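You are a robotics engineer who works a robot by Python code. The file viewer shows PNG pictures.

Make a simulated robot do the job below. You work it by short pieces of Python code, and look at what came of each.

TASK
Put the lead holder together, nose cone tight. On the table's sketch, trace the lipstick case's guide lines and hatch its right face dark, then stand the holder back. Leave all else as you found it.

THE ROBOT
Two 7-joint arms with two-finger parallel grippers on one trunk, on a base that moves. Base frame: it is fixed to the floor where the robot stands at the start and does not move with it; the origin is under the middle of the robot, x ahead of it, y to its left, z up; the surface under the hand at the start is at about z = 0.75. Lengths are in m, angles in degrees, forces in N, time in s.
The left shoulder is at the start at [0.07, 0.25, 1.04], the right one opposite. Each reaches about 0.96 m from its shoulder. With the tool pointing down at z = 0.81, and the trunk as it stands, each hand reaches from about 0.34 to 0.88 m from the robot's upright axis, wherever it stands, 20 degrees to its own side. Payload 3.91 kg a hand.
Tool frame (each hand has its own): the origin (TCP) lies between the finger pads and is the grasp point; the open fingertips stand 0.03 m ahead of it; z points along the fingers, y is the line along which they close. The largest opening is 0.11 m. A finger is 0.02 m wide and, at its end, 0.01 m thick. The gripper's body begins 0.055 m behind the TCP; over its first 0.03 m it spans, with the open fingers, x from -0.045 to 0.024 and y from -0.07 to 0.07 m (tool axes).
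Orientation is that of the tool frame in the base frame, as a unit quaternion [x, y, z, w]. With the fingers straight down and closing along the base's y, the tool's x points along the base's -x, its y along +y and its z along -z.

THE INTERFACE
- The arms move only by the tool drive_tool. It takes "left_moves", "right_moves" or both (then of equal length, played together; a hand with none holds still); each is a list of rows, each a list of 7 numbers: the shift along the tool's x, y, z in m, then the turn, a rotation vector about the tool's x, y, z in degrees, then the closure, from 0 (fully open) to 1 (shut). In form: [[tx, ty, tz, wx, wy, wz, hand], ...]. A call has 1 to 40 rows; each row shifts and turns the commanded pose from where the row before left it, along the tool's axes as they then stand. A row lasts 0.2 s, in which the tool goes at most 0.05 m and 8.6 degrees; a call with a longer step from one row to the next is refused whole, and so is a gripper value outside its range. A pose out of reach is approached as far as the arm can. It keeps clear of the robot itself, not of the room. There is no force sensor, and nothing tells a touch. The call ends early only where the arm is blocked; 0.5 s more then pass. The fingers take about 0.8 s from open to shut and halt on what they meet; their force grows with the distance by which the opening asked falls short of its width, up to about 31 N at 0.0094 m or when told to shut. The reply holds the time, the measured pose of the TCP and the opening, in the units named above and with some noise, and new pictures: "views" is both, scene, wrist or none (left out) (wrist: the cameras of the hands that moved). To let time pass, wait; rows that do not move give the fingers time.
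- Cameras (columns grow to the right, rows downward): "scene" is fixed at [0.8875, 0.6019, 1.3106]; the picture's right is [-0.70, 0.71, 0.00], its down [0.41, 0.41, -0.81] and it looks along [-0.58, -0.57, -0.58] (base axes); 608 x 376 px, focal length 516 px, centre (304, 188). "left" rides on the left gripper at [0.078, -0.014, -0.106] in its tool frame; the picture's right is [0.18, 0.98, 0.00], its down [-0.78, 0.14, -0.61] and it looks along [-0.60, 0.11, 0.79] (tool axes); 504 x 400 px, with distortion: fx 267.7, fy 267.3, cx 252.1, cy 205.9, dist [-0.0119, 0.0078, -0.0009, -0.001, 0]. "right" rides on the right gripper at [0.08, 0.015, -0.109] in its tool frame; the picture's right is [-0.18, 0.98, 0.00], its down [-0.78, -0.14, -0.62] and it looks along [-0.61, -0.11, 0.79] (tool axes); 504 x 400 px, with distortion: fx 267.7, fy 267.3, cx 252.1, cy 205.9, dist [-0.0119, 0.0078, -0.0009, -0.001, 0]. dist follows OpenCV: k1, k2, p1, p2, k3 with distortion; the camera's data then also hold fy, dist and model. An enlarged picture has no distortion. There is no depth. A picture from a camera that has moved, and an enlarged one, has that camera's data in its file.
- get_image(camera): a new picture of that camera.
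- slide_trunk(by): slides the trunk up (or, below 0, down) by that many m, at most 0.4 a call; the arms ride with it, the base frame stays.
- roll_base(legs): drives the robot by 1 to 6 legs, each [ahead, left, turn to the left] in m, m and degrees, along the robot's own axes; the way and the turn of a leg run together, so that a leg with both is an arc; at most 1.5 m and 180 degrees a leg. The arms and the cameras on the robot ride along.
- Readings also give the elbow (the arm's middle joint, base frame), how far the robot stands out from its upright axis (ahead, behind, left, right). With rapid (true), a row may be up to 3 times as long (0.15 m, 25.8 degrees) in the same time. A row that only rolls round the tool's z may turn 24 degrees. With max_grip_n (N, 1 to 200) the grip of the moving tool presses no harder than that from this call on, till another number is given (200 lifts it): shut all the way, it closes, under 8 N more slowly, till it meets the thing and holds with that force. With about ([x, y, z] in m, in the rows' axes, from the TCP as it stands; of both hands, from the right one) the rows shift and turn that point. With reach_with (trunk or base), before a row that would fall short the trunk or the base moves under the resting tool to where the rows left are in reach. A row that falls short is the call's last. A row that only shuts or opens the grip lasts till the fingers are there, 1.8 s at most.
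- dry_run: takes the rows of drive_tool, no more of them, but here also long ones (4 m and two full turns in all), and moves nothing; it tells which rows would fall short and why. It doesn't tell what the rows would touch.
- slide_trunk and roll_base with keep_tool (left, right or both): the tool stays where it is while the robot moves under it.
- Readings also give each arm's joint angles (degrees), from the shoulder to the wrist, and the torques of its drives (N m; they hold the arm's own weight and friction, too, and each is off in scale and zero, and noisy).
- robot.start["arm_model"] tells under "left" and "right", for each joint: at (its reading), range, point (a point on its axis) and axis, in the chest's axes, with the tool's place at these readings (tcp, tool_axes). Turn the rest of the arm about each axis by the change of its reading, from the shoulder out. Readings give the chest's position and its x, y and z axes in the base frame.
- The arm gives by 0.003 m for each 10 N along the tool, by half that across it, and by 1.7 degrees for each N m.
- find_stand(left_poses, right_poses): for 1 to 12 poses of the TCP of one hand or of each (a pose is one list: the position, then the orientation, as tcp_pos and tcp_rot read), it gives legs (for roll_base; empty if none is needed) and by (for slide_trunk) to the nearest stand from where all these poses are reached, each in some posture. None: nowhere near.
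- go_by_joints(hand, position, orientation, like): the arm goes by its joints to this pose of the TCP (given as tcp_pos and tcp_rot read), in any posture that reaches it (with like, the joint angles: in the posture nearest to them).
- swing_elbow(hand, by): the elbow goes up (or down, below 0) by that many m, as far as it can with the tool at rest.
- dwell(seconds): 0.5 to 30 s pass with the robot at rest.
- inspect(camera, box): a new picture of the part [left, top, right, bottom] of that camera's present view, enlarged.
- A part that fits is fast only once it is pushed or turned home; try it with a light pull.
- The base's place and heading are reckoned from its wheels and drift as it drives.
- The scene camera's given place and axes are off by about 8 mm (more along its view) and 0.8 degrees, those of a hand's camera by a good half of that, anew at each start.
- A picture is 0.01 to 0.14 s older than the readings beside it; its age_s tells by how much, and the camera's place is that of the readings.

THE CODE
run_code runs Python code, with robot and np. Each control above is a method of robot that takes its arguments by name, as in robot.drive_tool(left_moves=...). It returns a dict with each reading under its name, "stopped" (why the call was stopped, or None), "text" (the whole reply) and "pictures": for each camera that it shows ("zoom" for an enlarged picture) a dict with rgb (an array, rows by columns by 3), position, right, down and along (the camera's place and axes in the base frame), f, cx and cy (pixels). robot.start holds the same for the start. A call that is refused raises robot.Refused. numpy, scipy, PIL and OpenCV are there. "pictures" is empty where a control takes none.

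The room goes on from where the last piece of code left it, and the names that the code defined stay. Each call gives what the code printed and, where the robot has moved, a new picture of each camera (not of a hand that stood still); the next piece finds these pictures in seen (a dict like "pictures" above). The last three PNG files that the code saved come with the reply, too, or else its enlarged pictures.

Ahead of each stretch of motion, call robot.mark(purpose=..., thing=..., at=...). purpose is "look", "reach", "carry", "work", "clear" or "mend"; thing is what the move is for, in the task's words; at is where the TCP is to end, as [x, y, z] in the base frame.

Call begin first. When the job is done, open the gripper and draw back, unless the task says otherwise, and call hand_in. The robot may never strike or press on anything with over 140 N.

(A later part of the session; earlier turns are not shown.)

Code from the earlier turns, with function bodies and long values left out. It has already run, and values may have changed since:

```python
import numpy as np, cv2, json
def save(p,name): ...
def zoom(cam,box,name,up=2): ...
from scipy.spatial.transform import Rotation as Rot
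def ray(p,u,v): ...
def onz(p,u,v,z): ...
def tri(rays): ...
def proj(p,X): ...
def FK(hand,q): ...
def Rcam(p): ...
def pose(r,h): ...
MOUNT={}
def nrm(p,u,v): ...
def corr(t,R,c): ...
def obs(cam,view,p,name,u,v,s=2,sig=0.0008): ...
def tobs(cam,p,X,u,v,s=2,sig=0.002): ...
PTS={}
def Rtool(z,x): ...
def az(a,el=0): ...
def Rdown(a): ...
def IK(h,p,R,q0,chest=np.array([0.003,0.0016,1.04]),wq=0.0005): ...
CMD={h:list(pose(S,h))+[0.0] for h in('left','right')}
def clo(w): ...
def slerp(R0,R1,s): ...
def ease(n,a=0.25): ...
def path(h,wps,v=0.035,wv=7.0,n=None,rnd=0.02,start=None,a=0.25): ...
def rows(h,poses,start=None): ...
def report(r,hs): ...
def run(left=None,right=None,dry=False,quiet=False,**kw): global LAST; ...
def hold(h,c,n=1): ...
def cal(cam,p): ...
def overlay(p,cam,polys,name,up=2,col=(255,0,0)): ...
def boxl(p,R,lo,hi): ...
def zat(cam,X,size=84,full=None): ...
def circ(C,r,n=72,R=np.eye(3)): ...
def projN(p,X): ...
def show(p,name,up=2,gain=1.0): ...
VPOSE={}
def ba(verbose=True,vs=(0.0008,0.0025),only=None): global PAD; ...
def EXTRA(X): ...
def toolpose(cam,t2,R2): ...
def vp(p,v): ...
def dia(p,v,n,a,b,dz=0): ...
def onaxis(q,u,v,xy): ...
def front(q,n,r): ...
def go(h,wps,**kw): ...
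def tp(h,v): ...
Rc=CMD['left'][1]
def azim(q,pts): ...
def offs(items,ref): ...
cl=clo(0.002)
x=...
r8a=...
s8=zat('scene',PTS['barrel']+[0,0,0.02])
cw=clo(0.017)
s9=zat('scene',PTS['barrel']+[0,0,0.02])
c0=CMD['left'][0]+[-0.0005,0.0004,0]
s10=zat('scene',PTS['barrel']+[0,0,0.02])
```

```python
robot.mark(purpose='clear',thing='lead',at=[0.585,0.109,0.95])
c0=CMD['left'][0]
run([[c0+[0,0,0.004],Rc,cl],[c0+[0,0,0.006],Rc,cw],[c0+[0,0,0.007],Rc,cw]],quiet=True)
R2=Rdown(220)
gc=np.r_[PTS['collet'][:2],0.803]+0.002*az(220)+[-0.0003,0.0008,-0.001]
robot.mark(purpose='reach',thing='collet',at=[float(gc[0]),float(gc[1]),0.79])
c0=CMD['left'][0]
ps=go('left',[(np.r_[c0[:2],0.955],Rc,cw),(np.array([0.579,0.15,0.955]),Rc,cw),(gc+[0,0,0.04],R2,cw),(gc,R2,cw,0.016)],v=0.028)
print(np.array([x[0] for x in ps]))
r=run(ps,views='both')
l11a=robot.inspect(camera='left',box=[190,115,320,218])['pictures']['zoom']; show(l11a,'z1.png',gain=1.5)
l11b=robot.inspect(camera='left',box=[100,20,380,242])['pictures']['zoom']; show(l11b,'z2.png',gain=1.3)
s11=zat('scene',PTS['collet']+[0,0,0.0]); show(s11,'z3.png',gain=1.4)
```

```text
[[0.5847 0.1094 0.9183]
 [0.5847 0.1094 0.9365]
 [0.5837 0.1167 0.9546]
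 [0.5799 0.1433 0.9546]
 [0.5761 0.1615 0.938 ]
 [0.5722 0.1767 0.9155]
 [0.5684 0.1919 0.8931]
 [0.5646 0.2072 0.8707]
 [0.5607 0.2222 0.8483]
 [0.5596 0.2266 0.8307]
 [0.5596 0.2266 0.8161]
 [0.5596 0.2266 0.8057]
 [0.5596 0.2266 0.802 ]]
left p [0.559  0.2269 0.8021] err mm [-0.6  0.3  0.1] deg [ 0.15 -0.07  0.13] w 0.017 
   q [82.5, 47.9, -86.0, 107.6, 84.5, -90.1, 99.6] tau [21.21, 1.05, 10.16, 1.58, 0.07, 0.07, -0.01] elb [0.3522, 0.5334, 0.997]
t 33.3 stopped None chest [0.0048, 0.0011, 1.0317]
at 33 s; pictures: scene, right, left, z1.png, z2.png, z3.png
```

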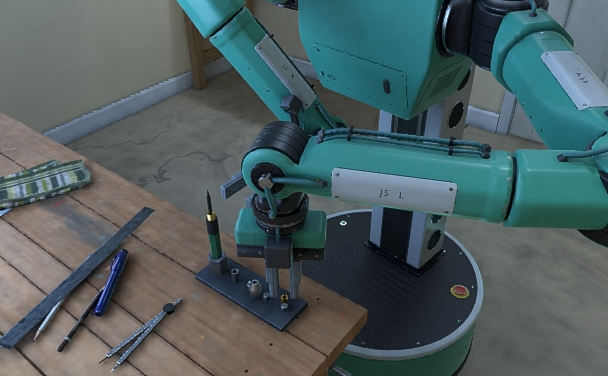

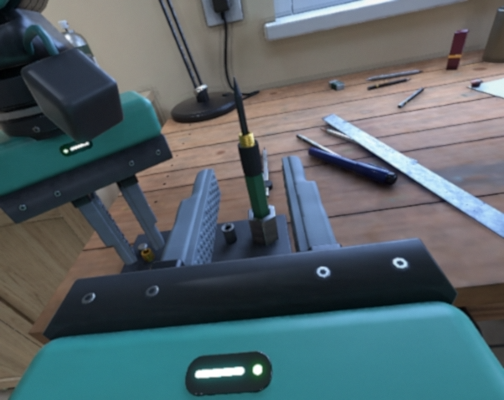

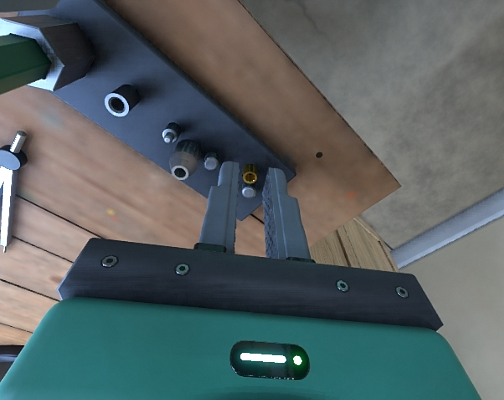

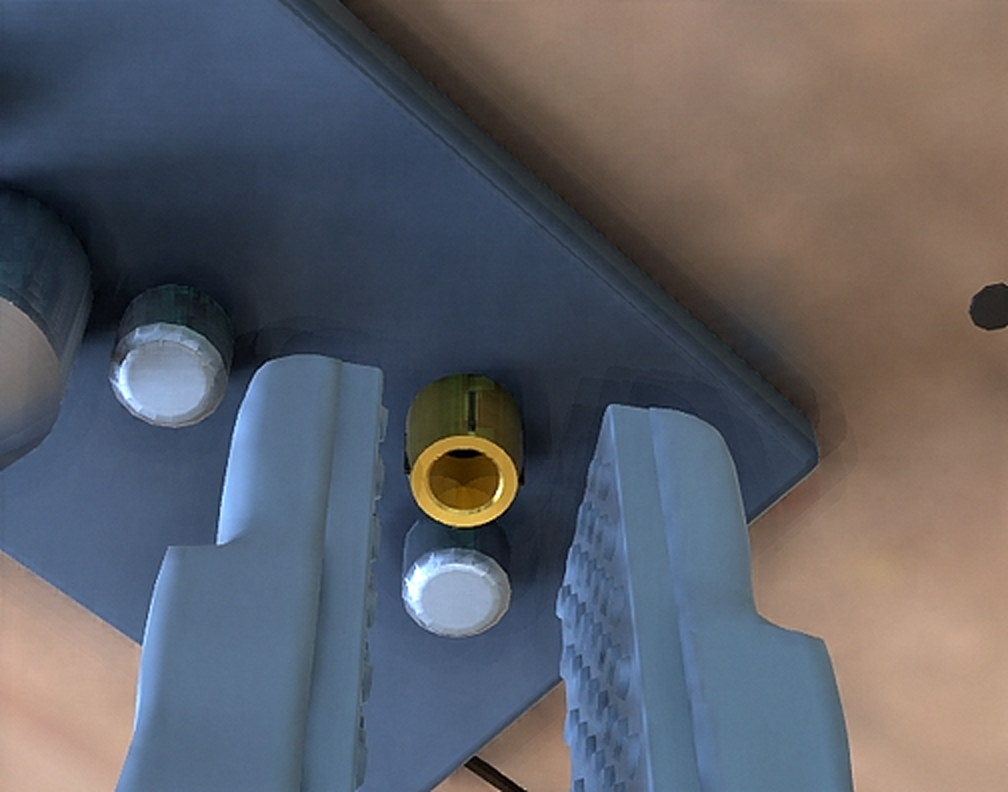

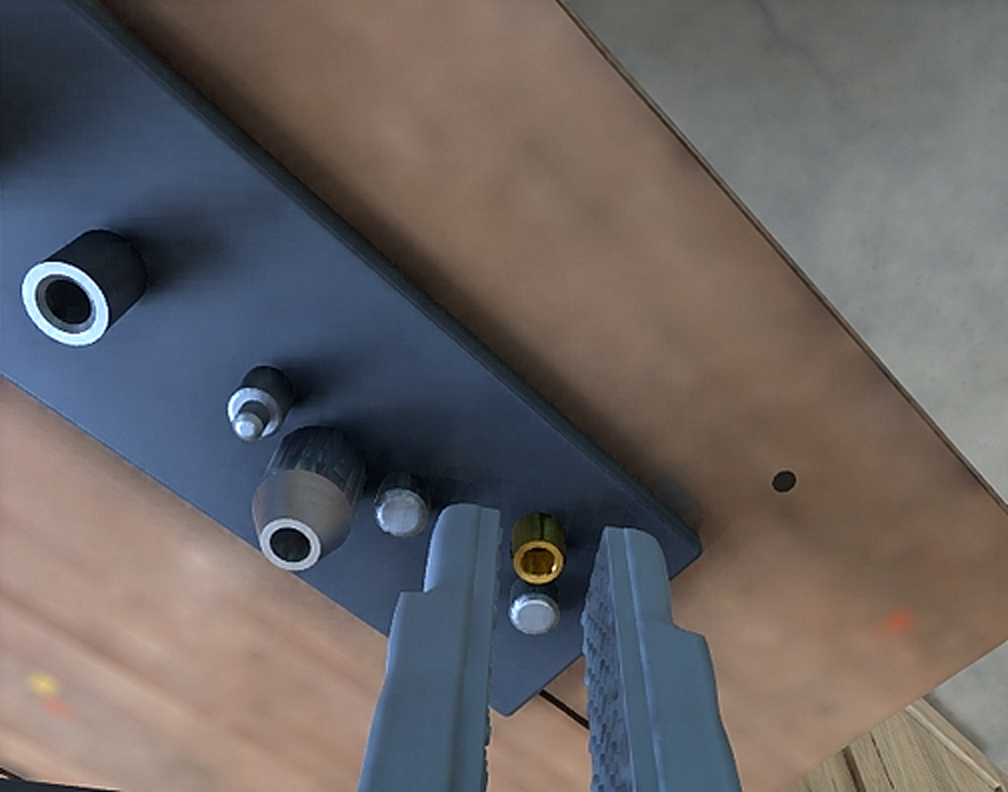

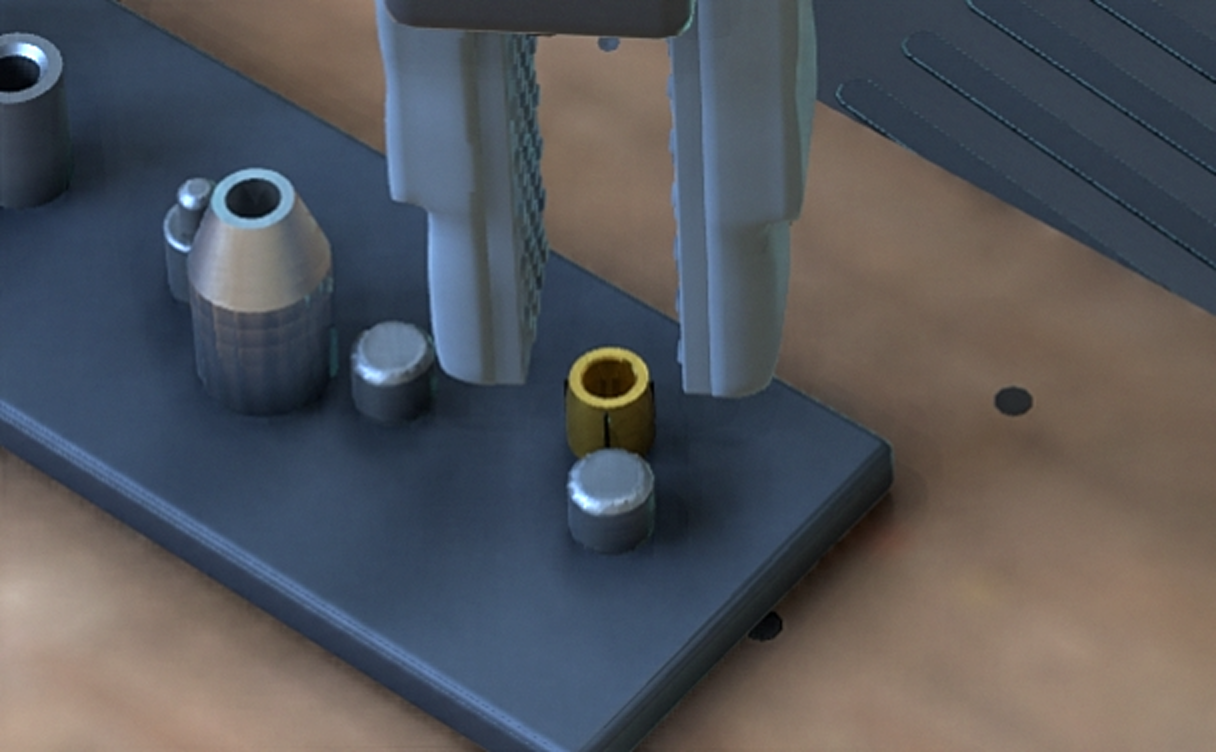

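```python
for n,a in dict(collet=(465,482),pegA=(456,597),pegB=(167,380)).items(): obs('left','l11',l11a,n,*a)
for n,a in dict(lsock=(65,303),pin=(246,428),cone=(290,544),nail1=(784,481)).items(): obs('left','l11',l11b,n,*a,sig=0.0013)
obs('scene','s',s11,'pegB',393,346)
ba(only=['collet','pegA','cone','barrel'])
p,R=tp('left','l11'); print(p,(p-CMD['left'][0])*1000,np.degrees(Rot.from_matrix(R@CMD['left'][1].T).as_rotvec()))
for n in('collet','pegA','pegB'): print(n,1000*R.T@(PTS[n]-p))
print('lead tip',tri([ray(vp(s9,'s'),588/2,233/2),ray(cal('right',r['pictures']['right']),234.5,79)]) , onaxis(vp(s9,'s'),588,232,PTS['barrel'][:2]))
```

```text
left [0.13 0.11 0.34] [ -0.44  -3.31 -14.82] sd [0.14 0.13 0.12] [0.42 0.51 0.73]
right [-0.18  0.23 -0.15] [ 0.07 -4.05 -5.77] sd [0.19 0.16 0.13] [0.51 0.66 0.73]
scene [ 0.02 -0.53  0.38] [-2.77  1.13 -2.05] sd [0.39 0.32 0.21] [4.17 5.   3.22]
pad [0.0151 0.9525 0.1067]
barrel [0.5873 0.1101 0.8671] [0.5  0.46 0.78]
collet [0.5616 0.2268 0.7681] [0.48 0.59 0.9 ]
cone [0.5827 0.19   0.7863] [0.48 0.53 0.9 ]
pegA [0.5709 0.2366 0.766 ] [0.49 0.6  0.91]
worst [('left', 'tool', [-0.19, 0.73]), ('l6', 'collet', [-0.65, 0.14]), ('s', 'h307', [-0.13, -0.59]), ('left', 'tool', [-0.35, -0.39]), ('left', 'tool', [0.51, -0.01]), ('right', 'tool', [-0.09, -0.48]), ('right', 'tool', [-0.26, -0.4]), ('left', 'tool', [-0.43, -0.15])]
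views {'l0': ([-0.07, -0.02, -0.03], [0.05, -0.35, 0.15]), 'l1': ([-0.03, -0.07, -0.0], [0.84, -0.45, 1.06]), 'l11': ([0.02, 0.07, 0.1], [-0.75, 0.8, -0.11]), 'l2': ([-0.01, 0.01, 0.03], [0.27, 1.25, -0.51]), 'l3': ([-0.02, 0.01, -0.04], [0.15, -0.26, -0.07]), 'l6': ([0.03, 0.01, 0.01], [-0.24, -0.27, -0.36]), 'l7': ([0.04, 0.1, 0.03], [-0.85, -0.21, -0.2]), 'r0': ([0.04, -0.07, -0.02], [0.14, 0.38, 0.12]), 'r1': ([-0.07, -0.02, -0.08], [0.29, -0.58, 0.07])}
[0.5597 0.2258 0.8027] [ 0.0172 -0.7565  0.7069] [ 0.0439  0.0308 -0.1239]
collet [-2.1508 -0.561  34.615 ]
pegA [-15.5065   1.0466  36.6625]
pegB [  2.1253 -26.5256  36.5839]
Traceback (most recent call last):
  File "code33", line 8, in <module>
    print('lead tip',tri([ray(vp(s9,'s'),588/2,233/2),ray(cal('right',r['pictures']['right']),234.5,79)]) , onaxis(vp(s9,'s'),588,232,PTS['barrel'][:2]))
                                                                      ~~~~~~~~~~~~~^^^^^^^^^
KeyError: 'right'
at 33 s; pictures: none, as the robot has not moved
```

```python
TIP=np.r_[PTS['barrel'][:2],onaxis(vp(s9,'s'),588,232,PTS['barrel'][:2])]; print(TIP)
g=CMD['left'][0]+R@np.array([-0.0003,-0.0005,0.0125])
ps=go('left',[(g,R2,cw)],n=4)+[[g,R2,1.0]]
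r=run(ps,max_grip_n=12)
l12a=robot.inspect(camera='left',box=[190,135,320,238])['pictures']['zoom']; show(l12a,'z1.png',gain=1.5)
s12=zat('scene',PTS['collet']+[0,0,0.0]); show(s12,'z3.png',gain=1.4)
```

```text
[0.5873 0.1101 0.9072]
left p [0.5611 0.2272 0.7912] err mm [0.9 0.8 1.7] deg [-0.25  0.03 -0.01] w 0.0096 
   q [81.3, 47.7, -86.3, 107.1, 83.5, -89.0, 99.4] tau [21.42, 0.88, 10.73, 1.39, 0.04, 0.08, 0.06] elb [0.3511, 0.5333, 0.9899]
t 35.1 stopped None chest [0.0048, 0.0012, 1.0317]
at 35 s; pictures: scene, right, left, z1.png, z3.png
```

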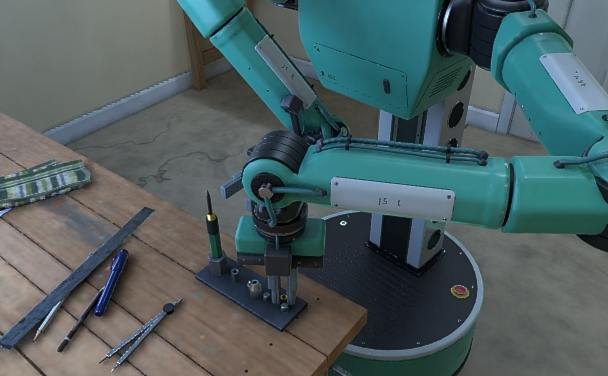

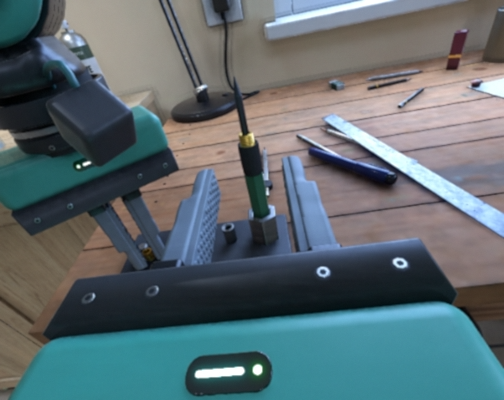

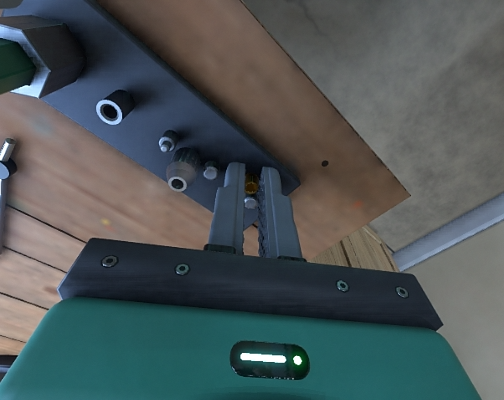

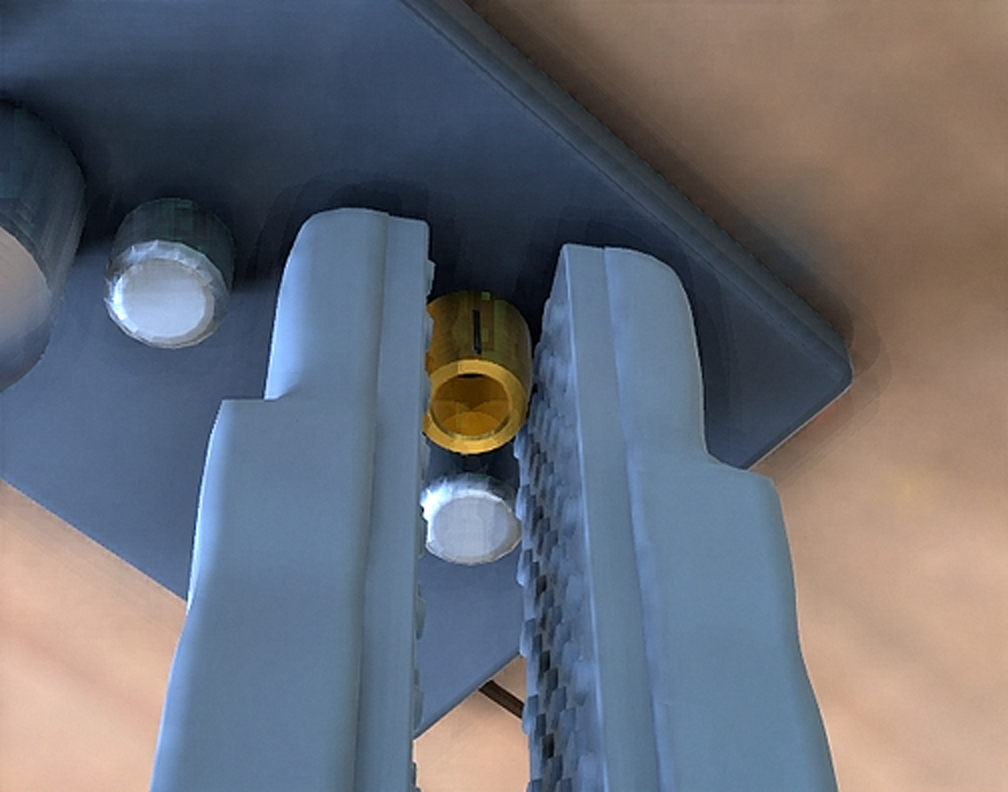

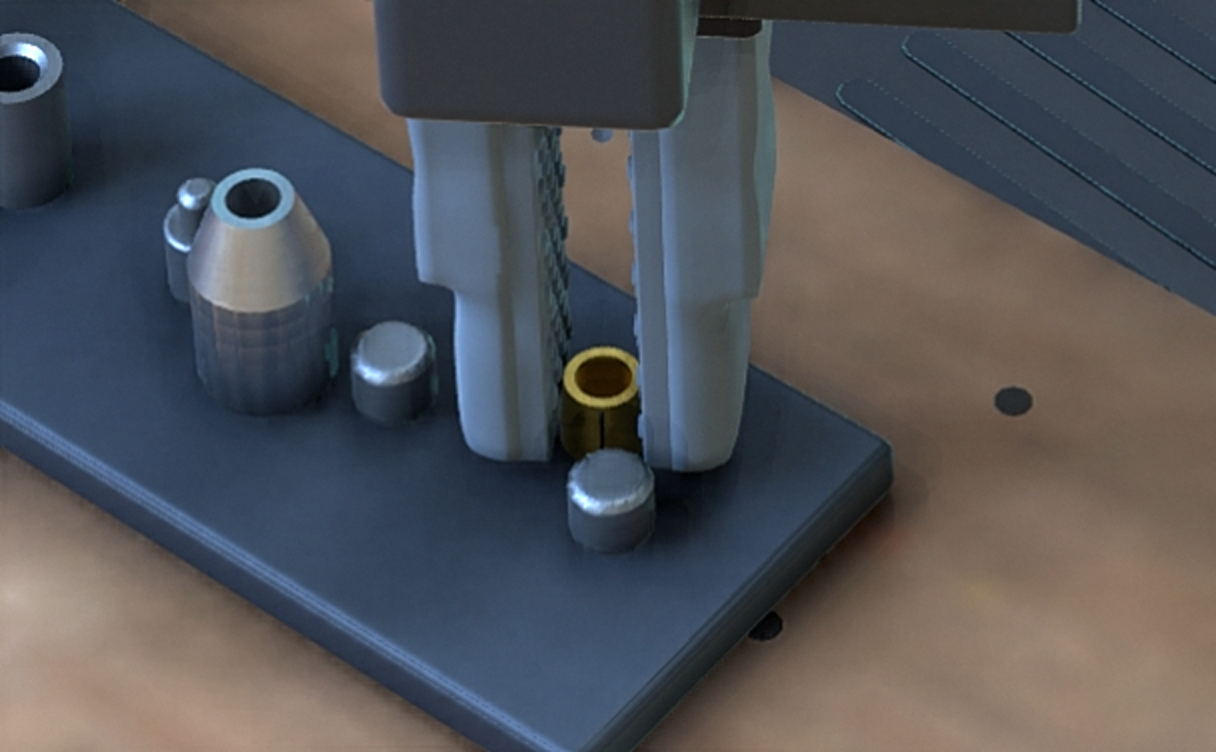

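```python
for n,a in dict(collet_h=(471,406),pegA=(471,524),pegB=(165,300)).items(): obs('left','l12',l12a,n,*a)
obs('scene','s',s12,'collet_h',602,376); PTS['collet_h']=PTS['collet'].copy()
ba(verbose=False)
p,R=tp('left','l12'); HC=R.T@(PTS['collet_h']-p); print(HC*1000,PTS['collet_h'],(p-CMD['left'][0])*1000)
goal=np.array([0.586,0.1103,TIP[2]+0.003+HC[2]+0.0096-0.001])-HC[0]*az(220)
robot.mark(purpose='carry',thing='collet over the lead onto the barrel',at=[float(goal[0]),float(goal[1]),0.898])
c0=CMD['left'][0]
ps=go('left',[(c0+[0,0,0.015],R2,1.0,0.012),(c0+[0,0,0.07],R2,1.0),(goal+[-0.008,0.05,0.014],R2,1.0),(goal+[0,0,0.014],R2,1.0),(goal,R2,1.0,0.012)],v=0.028)
print(np.array([x[0] for x in ps]))
r=run(ps,views='both')
l13a=zat('left',TIP+[0,0,0.0]); show(l13a,'z1.png',gain=1.4)
r13a=zat('right',TIP+[0,0,0.0]); show(r13a,'z2.png',gain=1.2)
s13=zat('scene',TIP+[0,0,-0.01]); show(s13,'z3.png',gain=1.4)
```

```text
[-1.5949 -0.108  21.967 ] [0.562  0.2264 0.7681] [ 0.5275 -0.9283  0.5979]
[[0.5602 0.2264 0.7923]
 [0.5602 0.2264 0.8001]
 [0.5602 0.2264 0.8196]
 [0.5602 0.2264 0.8468]
 [0.5622 0.2181 0.8713]
 [0.5661 0.2025 0.8934]
 [0.5699 0.187  0.9154]
 [0.5738 0.1714 0.9375]
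 [0.5777 0.1532 0.9543]
 [0.582  0.1265 0.9547]
 [0.5847 0.1095 0.9512]
 [0.5848 0.1093 0.9435]
 [0.5848 0.1093 0.9407]]
left p [0.5828 0.1092 0.9399] err mm [-2.  -0.1 -0.8] deg [-0.15  0.07 -0.01] w 0.0095 
   q [94.2, 30.6, -80.7, 97.5, 95.0, -100.7, 107.8] tau [24.75, -0.31, 10.71, -0.45, -0.05, 0.18, -0.12] elb [0.4232, 0.4367, 1.0638]
t 38.2 stopped None chest [0.0049, 0.0007, 1.0321]
at 38 s; pictures: scene, left, z1.png, z2.png, z3.png
```

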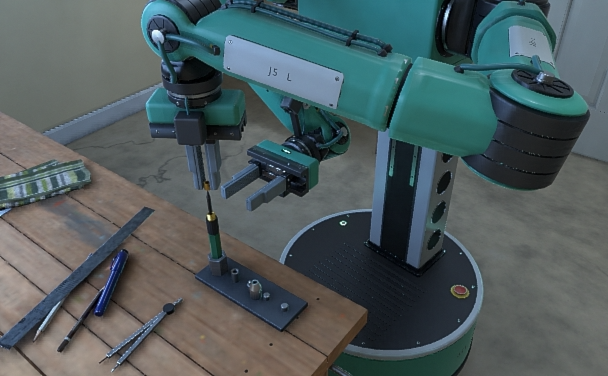

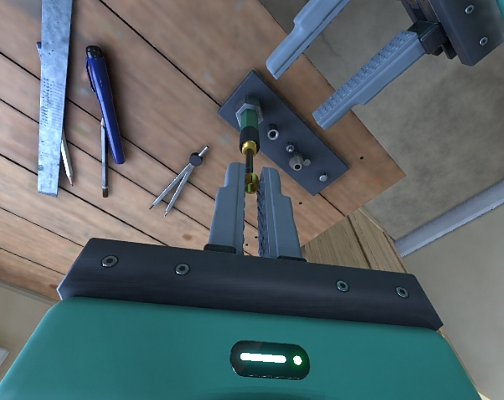

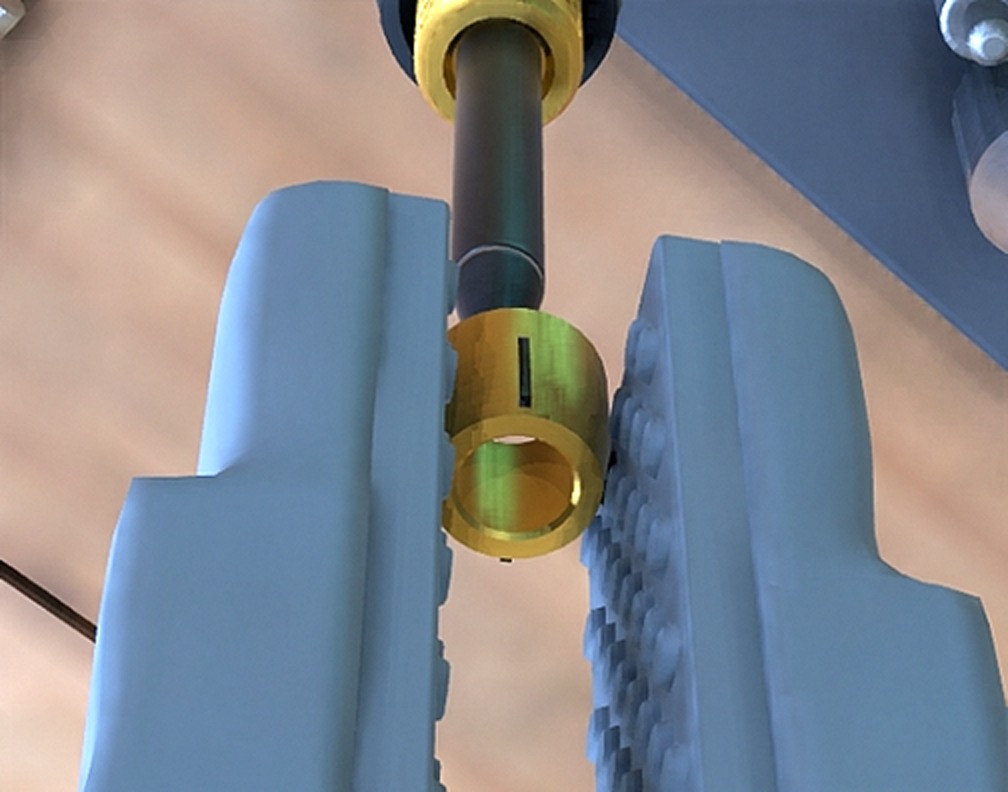

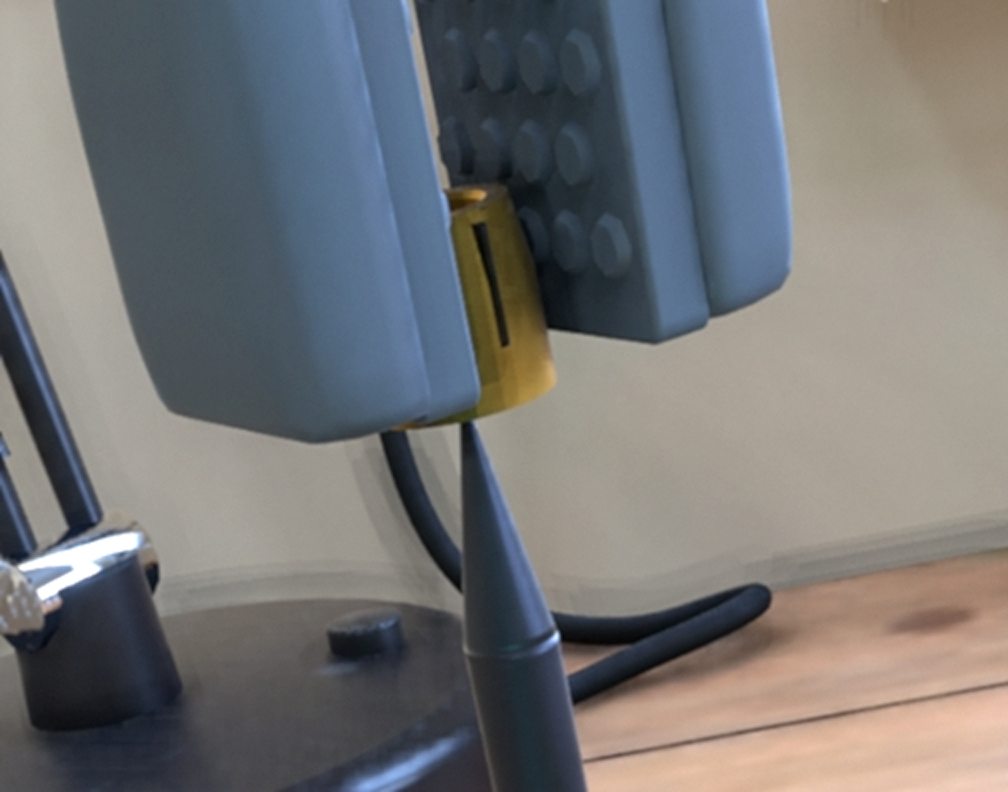

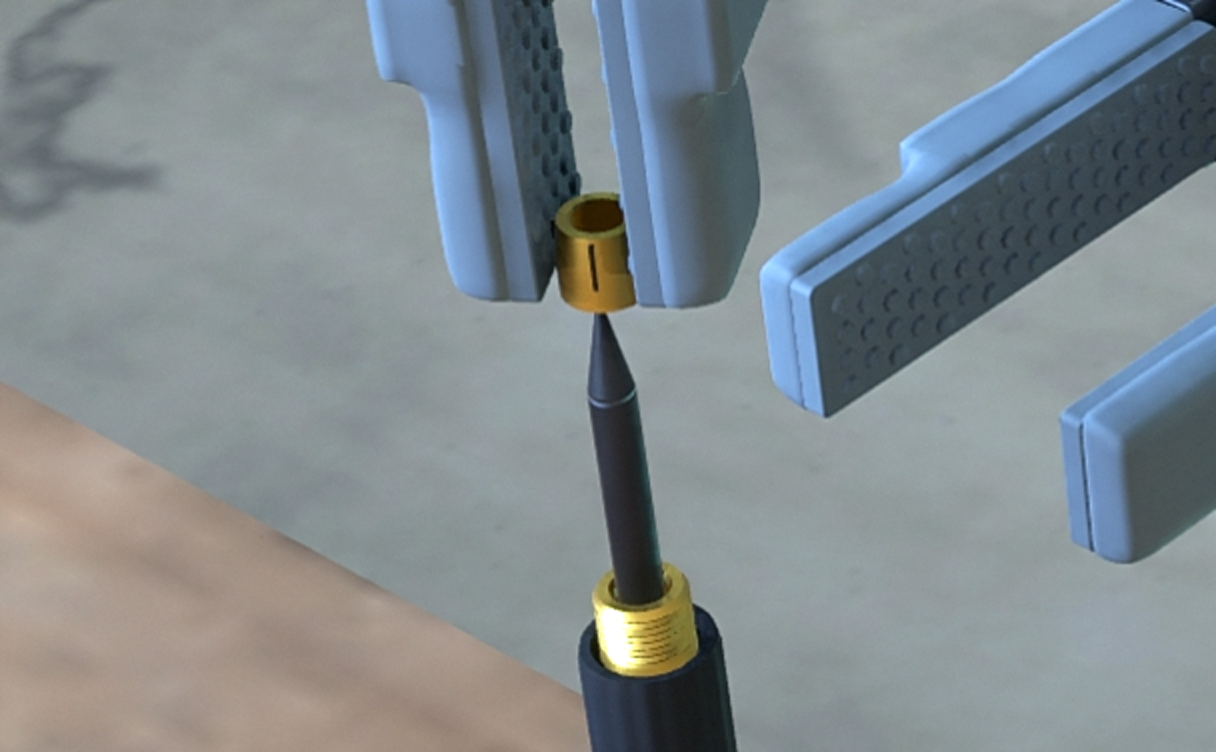

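```python
x=offs([(cal('right',r13a),[(392,428),(556,380)],[(466,660),(561,650)]),(vp(s13,'s'),[(598,214),(598,214)],[(590,410),(638,405)]),(cal('left',l13a),[(516,489),(516,489)],[(454,150),(543,150)])],TIP)
zb_=onaxis(cal('right',r13a),474,404,TIP[:2])-onaxis(cal('right',r13a),468,422,TIP[:2]); print('gap',zb_)
if np.linalg.norm(x)<0.002:
    c0=CMD['left'][0]; g=c0+[-x[0],-x[1],-0.002]
    ps=[[g,R2,1.0]]+[[g+[0,0,-z],R2,1.0] for z in (0.003,0.006,0.009)]
    r=run(ps,views='both')
    l14a=zat('left',TIP+[0,0,0.0]); show(l14a,'z1.png',gain=1.4)
    r14a=zat('right',TIP+[0,0,-0.01]); show(r14a,'z2.png',gain=1.2)
    s14=zat('scene',TIP+[0,0,-0.01]); show(s14,'z3.png',gain=1.4)
```

```text
dir [-0.2155  0.9765] off mm -0.57 dias 9.5 5.6
 dir [ 0.8504 -0.5261] off mm -1.33 dias 0.0 5.3
 dir [-0.76  0.65] off mm 1.07 dias 0.0 5.6
offset mm [-2.2738 -1.0757]
gap 0.0008391819003832346
at 38 s; pictures: none, as the robot has not moved
```

```python
c0=CMD['left'][0]; g=c0+[-0.85*x[0],-0.85*x[1],0]
ps=[[g,R2,1.0]]+[[g+[0,0,-z],R2,1.0] for z in (0.001,0.004,0.007)]
r=run(ps,views='both')
l14a=zat('left',TIP+[0,0,0.0]); show(l14a,'z1.png',gain=1.4)
r14a=zat('right',TIP+[0,0,-0.01]); show(r14a,'z2.png',gain=1.2)
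s14=zat('scene',TIP+[0,0,-0.01]); show(s14,'z3.png',gain=1.4)
```

```text
left p [0.5875 0.1084 0.9335] err mm [ 0.8 -1.8 -0.2] deg [-0.25  0.03 -0.01] w 0.0095 
   q [93.7, 30.6, -80.9, 97.2, 94.4, -100.3, 107.3] tau [24.34, -1.41, 10.55, 0.5, 0.14, 0.09, -0.01] elb [0.4232, 0.4338, 1.0595]
t 39.6 stopped None chest [0.005, 0.0007, 1.0321]
at 40 s; pictures: scene, right, left, z1.png, z2.png, z3.png
```

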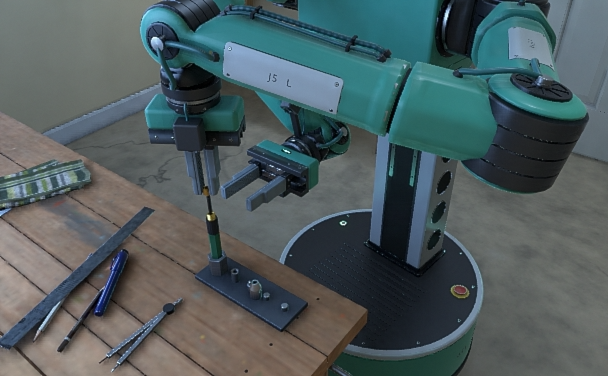

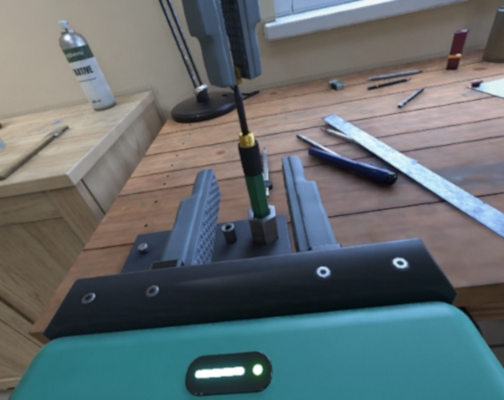

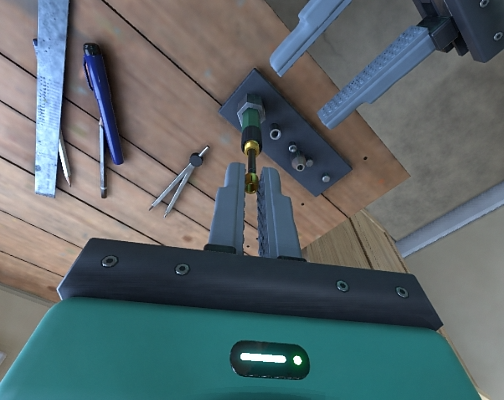

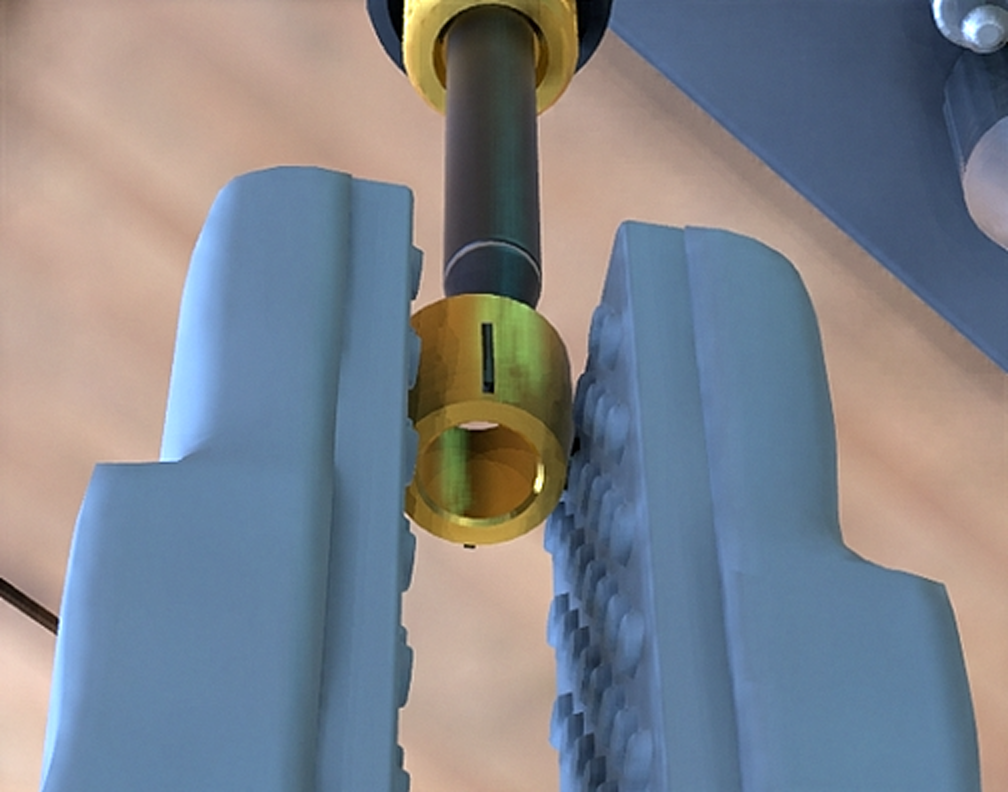

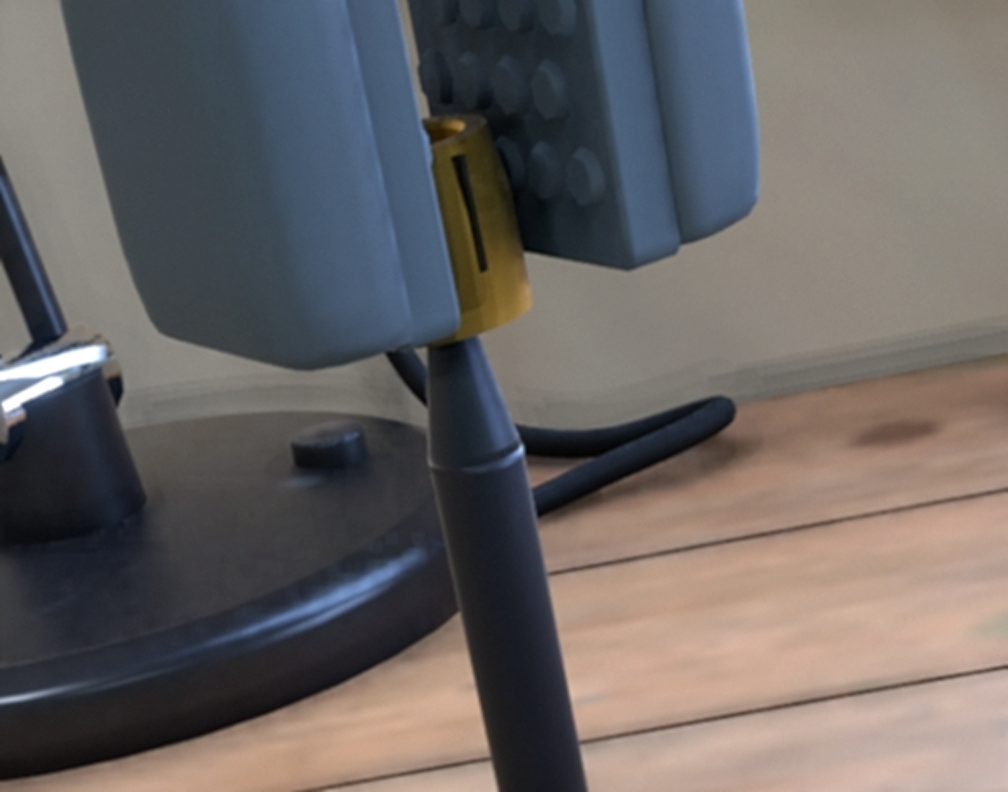

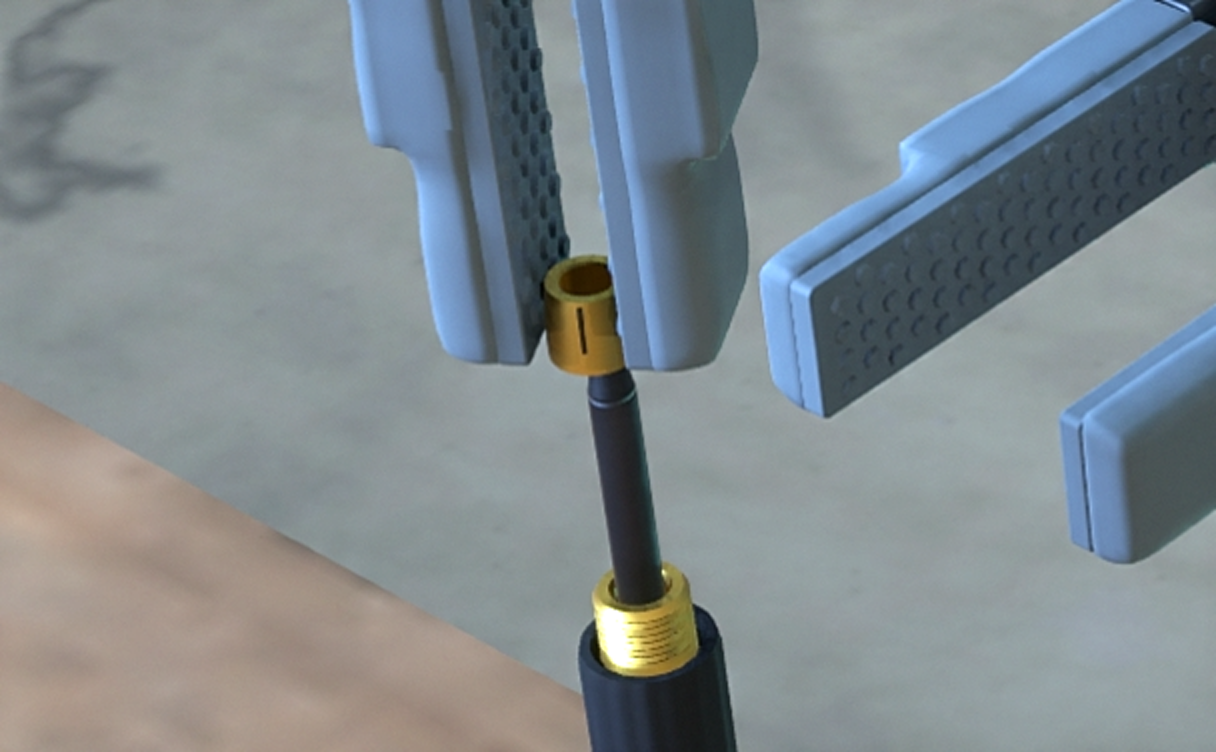

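```python
x=offs([(cal('right',r14a),[(368,352),(531,305)],[(430,470),(526,460)]),(vp(s14,'s'),[(586,277),(586,277)],[(590,410),(638,405)]),(cal('left',l14a),[(479,474),(479,474)],[(445,150),(539,150)])],TIP)
if np.linalg.norm(x)<0.002:
    c0=CMD['left'][0]; g=c0+[-x[0],-x[1],-0.001]
    ps=[[g,R2,1.0]]+[[g+[0,0,-z],R2,1.0] for z in (0.003,0.006,0.010,0.015,0.021,0.026,0.030,0.033,0.035)]
    r=run(ps,views='both')
    l15a=zat('left',PTS['barrel']+[0,0,0.01]); show(l15a,'z1.png',gain=1.4)
    r15a=zat('right',PTS['barrel']+[0,0,0.005]); show(r15a,'z2.png',gain=1.2)
    s15=zat('scene',TIP+[0,0,-0.02]); show(s15,'z3.png',gain=1.4)
```

```text
dir [-0.215   0.9766] off mm 0.08 dias 9.6 5.6
 dir [ 0.8504 -0.5261] off mm 0.96 dias 0.0 5.3
 dir [-0.7711  0.6367] off mm -0.78 dias 0.0 5.7
offset mm [1.3467 0.3843]
left p [0.5873 0.1103 0.899 ] err mm [1.9 0.5 1.3] deg [-0.25  0.03 -0.01] w 0.0095 
   q [90.7, 31.1, -82.2, 98.4, 91.6, -97.9, 107.6] tau [23.33, -0.44, 10.21, 0.85, 0.08, -0.05, -0.03] elb [0.4226, 0.441, 1.0412]
t 41.9 stopped None chest [0.0049, 0.0007, 1.0321]
at 42 s; pictures: scene, right, left, z1.png, z2.png, z3.png
```

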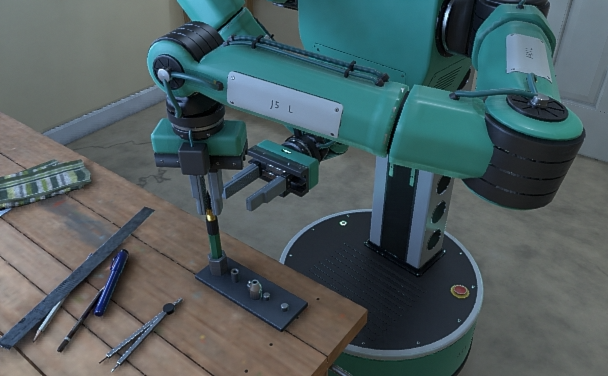

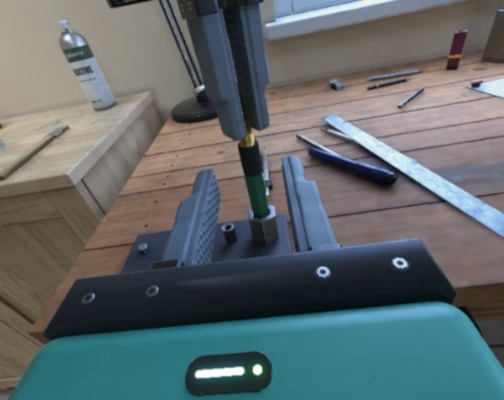

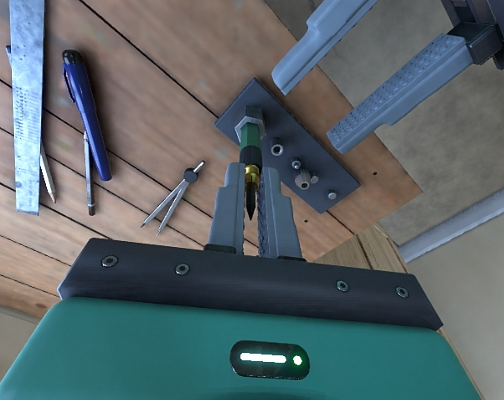

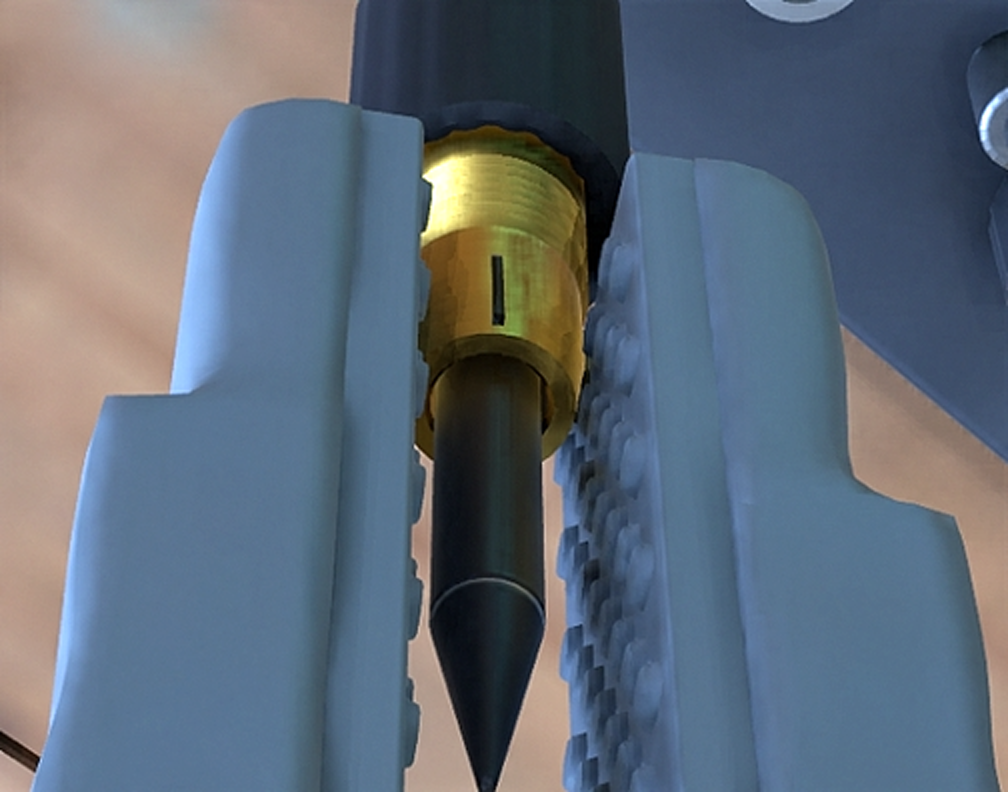

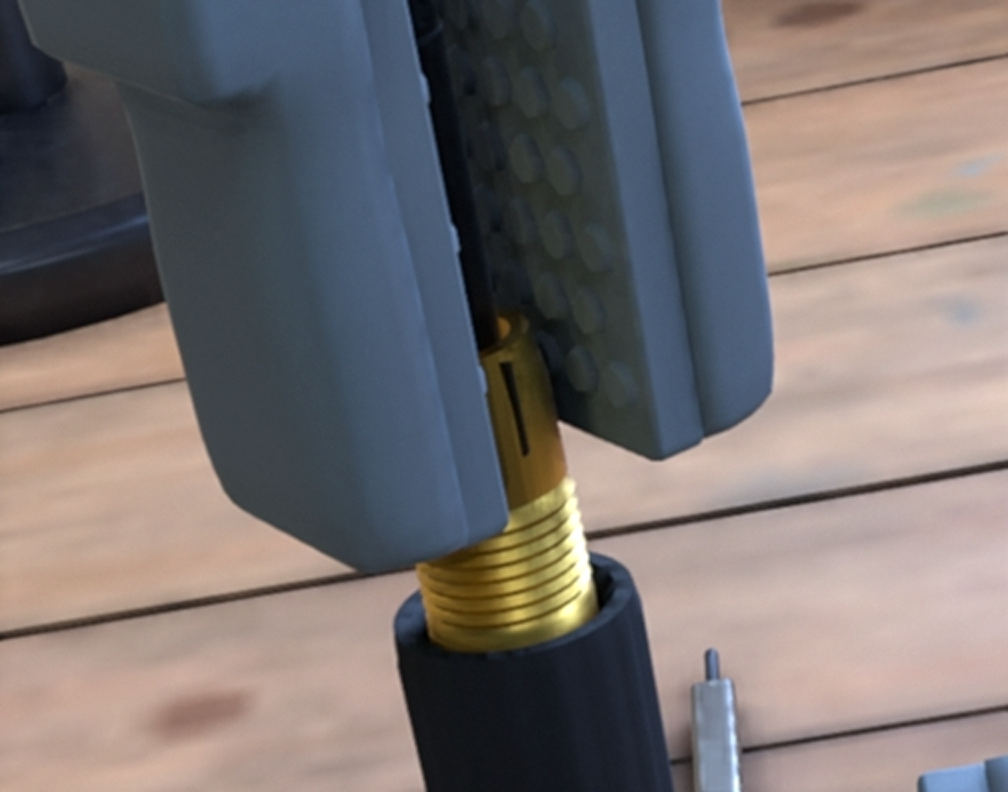

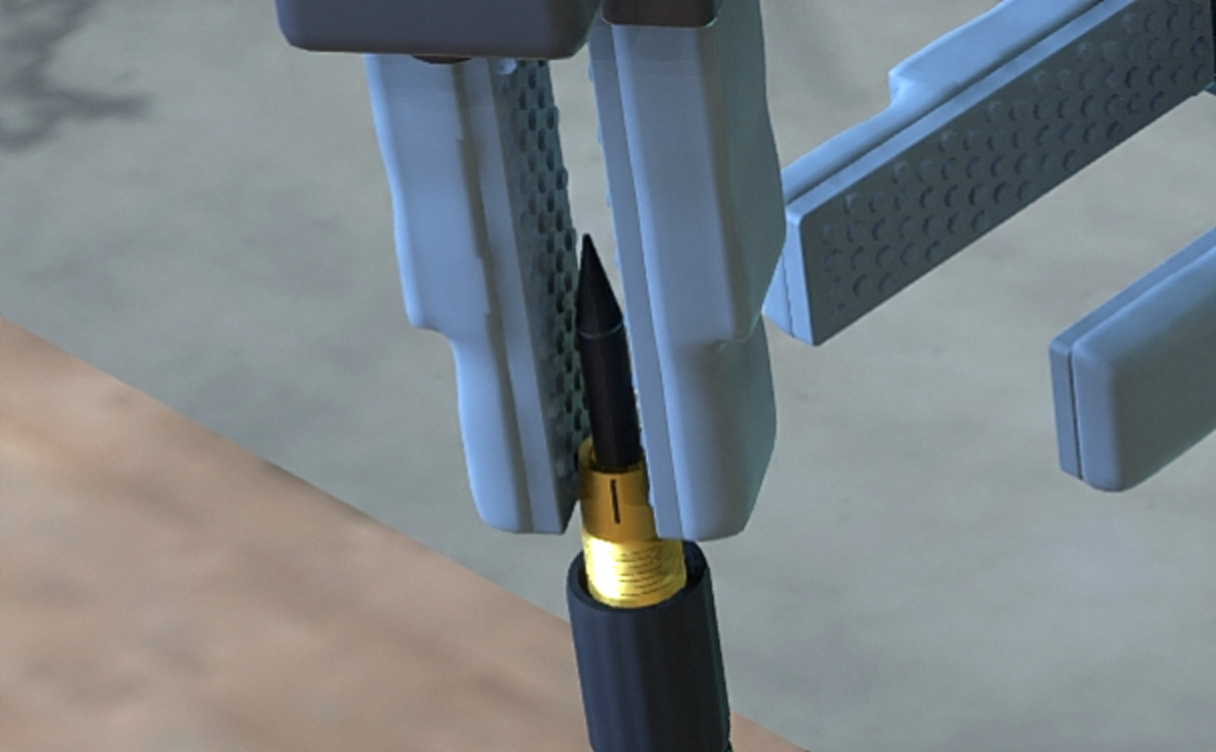

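```python
p,R=tp('right','r1')
g=zat('scene',p+R@np.array([0.04,0,-0.09]),size=170)
t,Rm=MOUNT['right']
overlay(g,'scene',boxl(p+R@t,R@Rm,[-.018,-.018,-.035],[.018,.018,0.0])+boxl(p,R,[-.024,-.06,-.10],[.024,.06,-.055])+[[p+R@t]],'z1.png')
```

```text
at 42 s; pictures: z1.png
```

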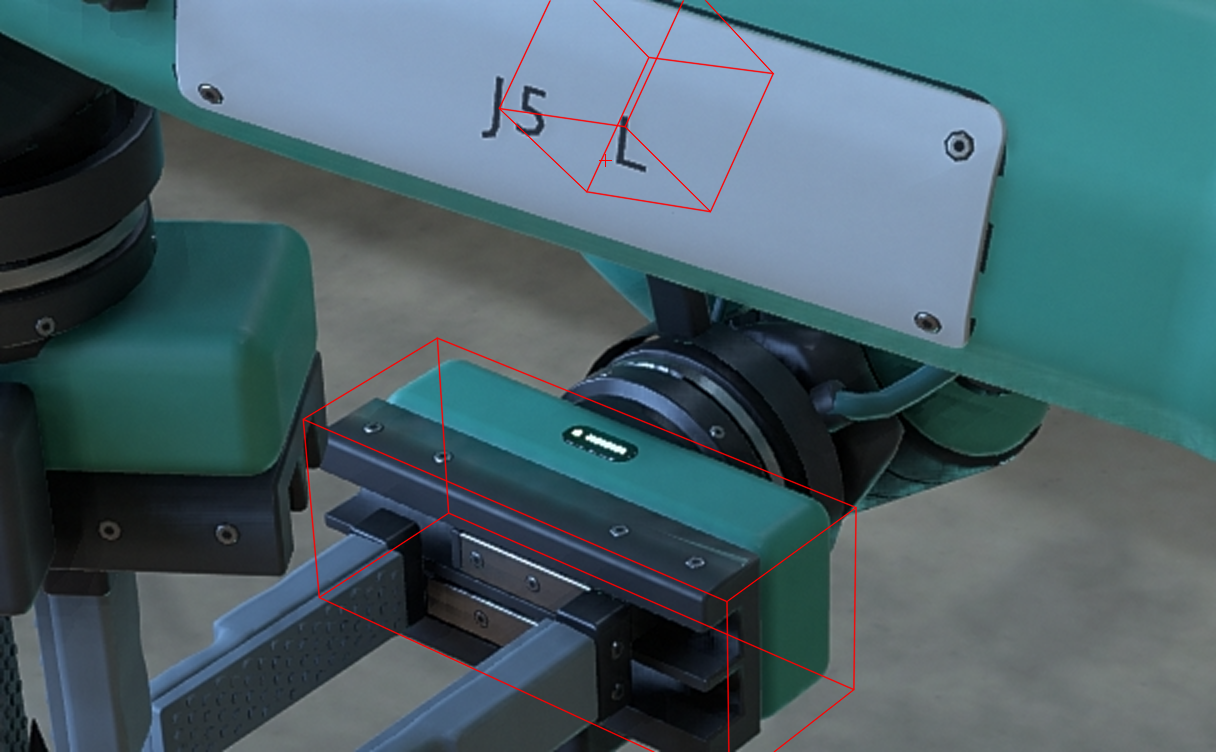

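```python
full=vp(robot.get_image(camera='right')['pictures']['right'],'r1')
t,Rm=MOUNT['left']
for v in('l2','l12'):
    tc,Rcm=VPOSE[v]
    c=np.array([tc+Rcm@np.array([x,y,z]) for x in(-.014,.014) for y in(-.014,.014) for z in(-.025,0.003)])
    uv=projN(full,c); print(v,uv.round(0).tolist())
    p,R=tp('left',v); print(((c-p)@R*1000).round(0).tolist())
```

```text
l2 [[217.0, 47.0], [204.0, 92.0], [176.0, 13.0], [168.0, 62.0], [180.0, 61.0], [171.0, 110.0], [132.0, 22.0], [130.0, 76.0]]
[[113.0, -35.0, -127.0], [96.0, -32.0, -105.0], [91.0, -31.0, -144.0], [74.0, -28.0, -122.0], [118.0, -8.0, -127.0], [101.0, -4.0, -105.0], [96.0, -4.0, -144.0], [79.0, -1.0, -122.0]]
l12 [[151.0, 116.0], [154.0, 156.0], [110.0, 67.0], [121.0, 115.0], [78.0, 146.0], [96.0, 184.0], [35.0, 89.0], [61.0, 137.0]]
[[113.0, -35.0, -127.0], [96.0, -32.0, -105.0], [91.0, -31.0, -144.0], [74.0, -28.0, -122.0], [118.0, -8.0, -127.0], [101.0, -4.0, -105.0], [96.0, -4.0, -144.0], [79.0, -1.0, -122.0]]
at 42 s; pictures: none, as the robot has not moved
```

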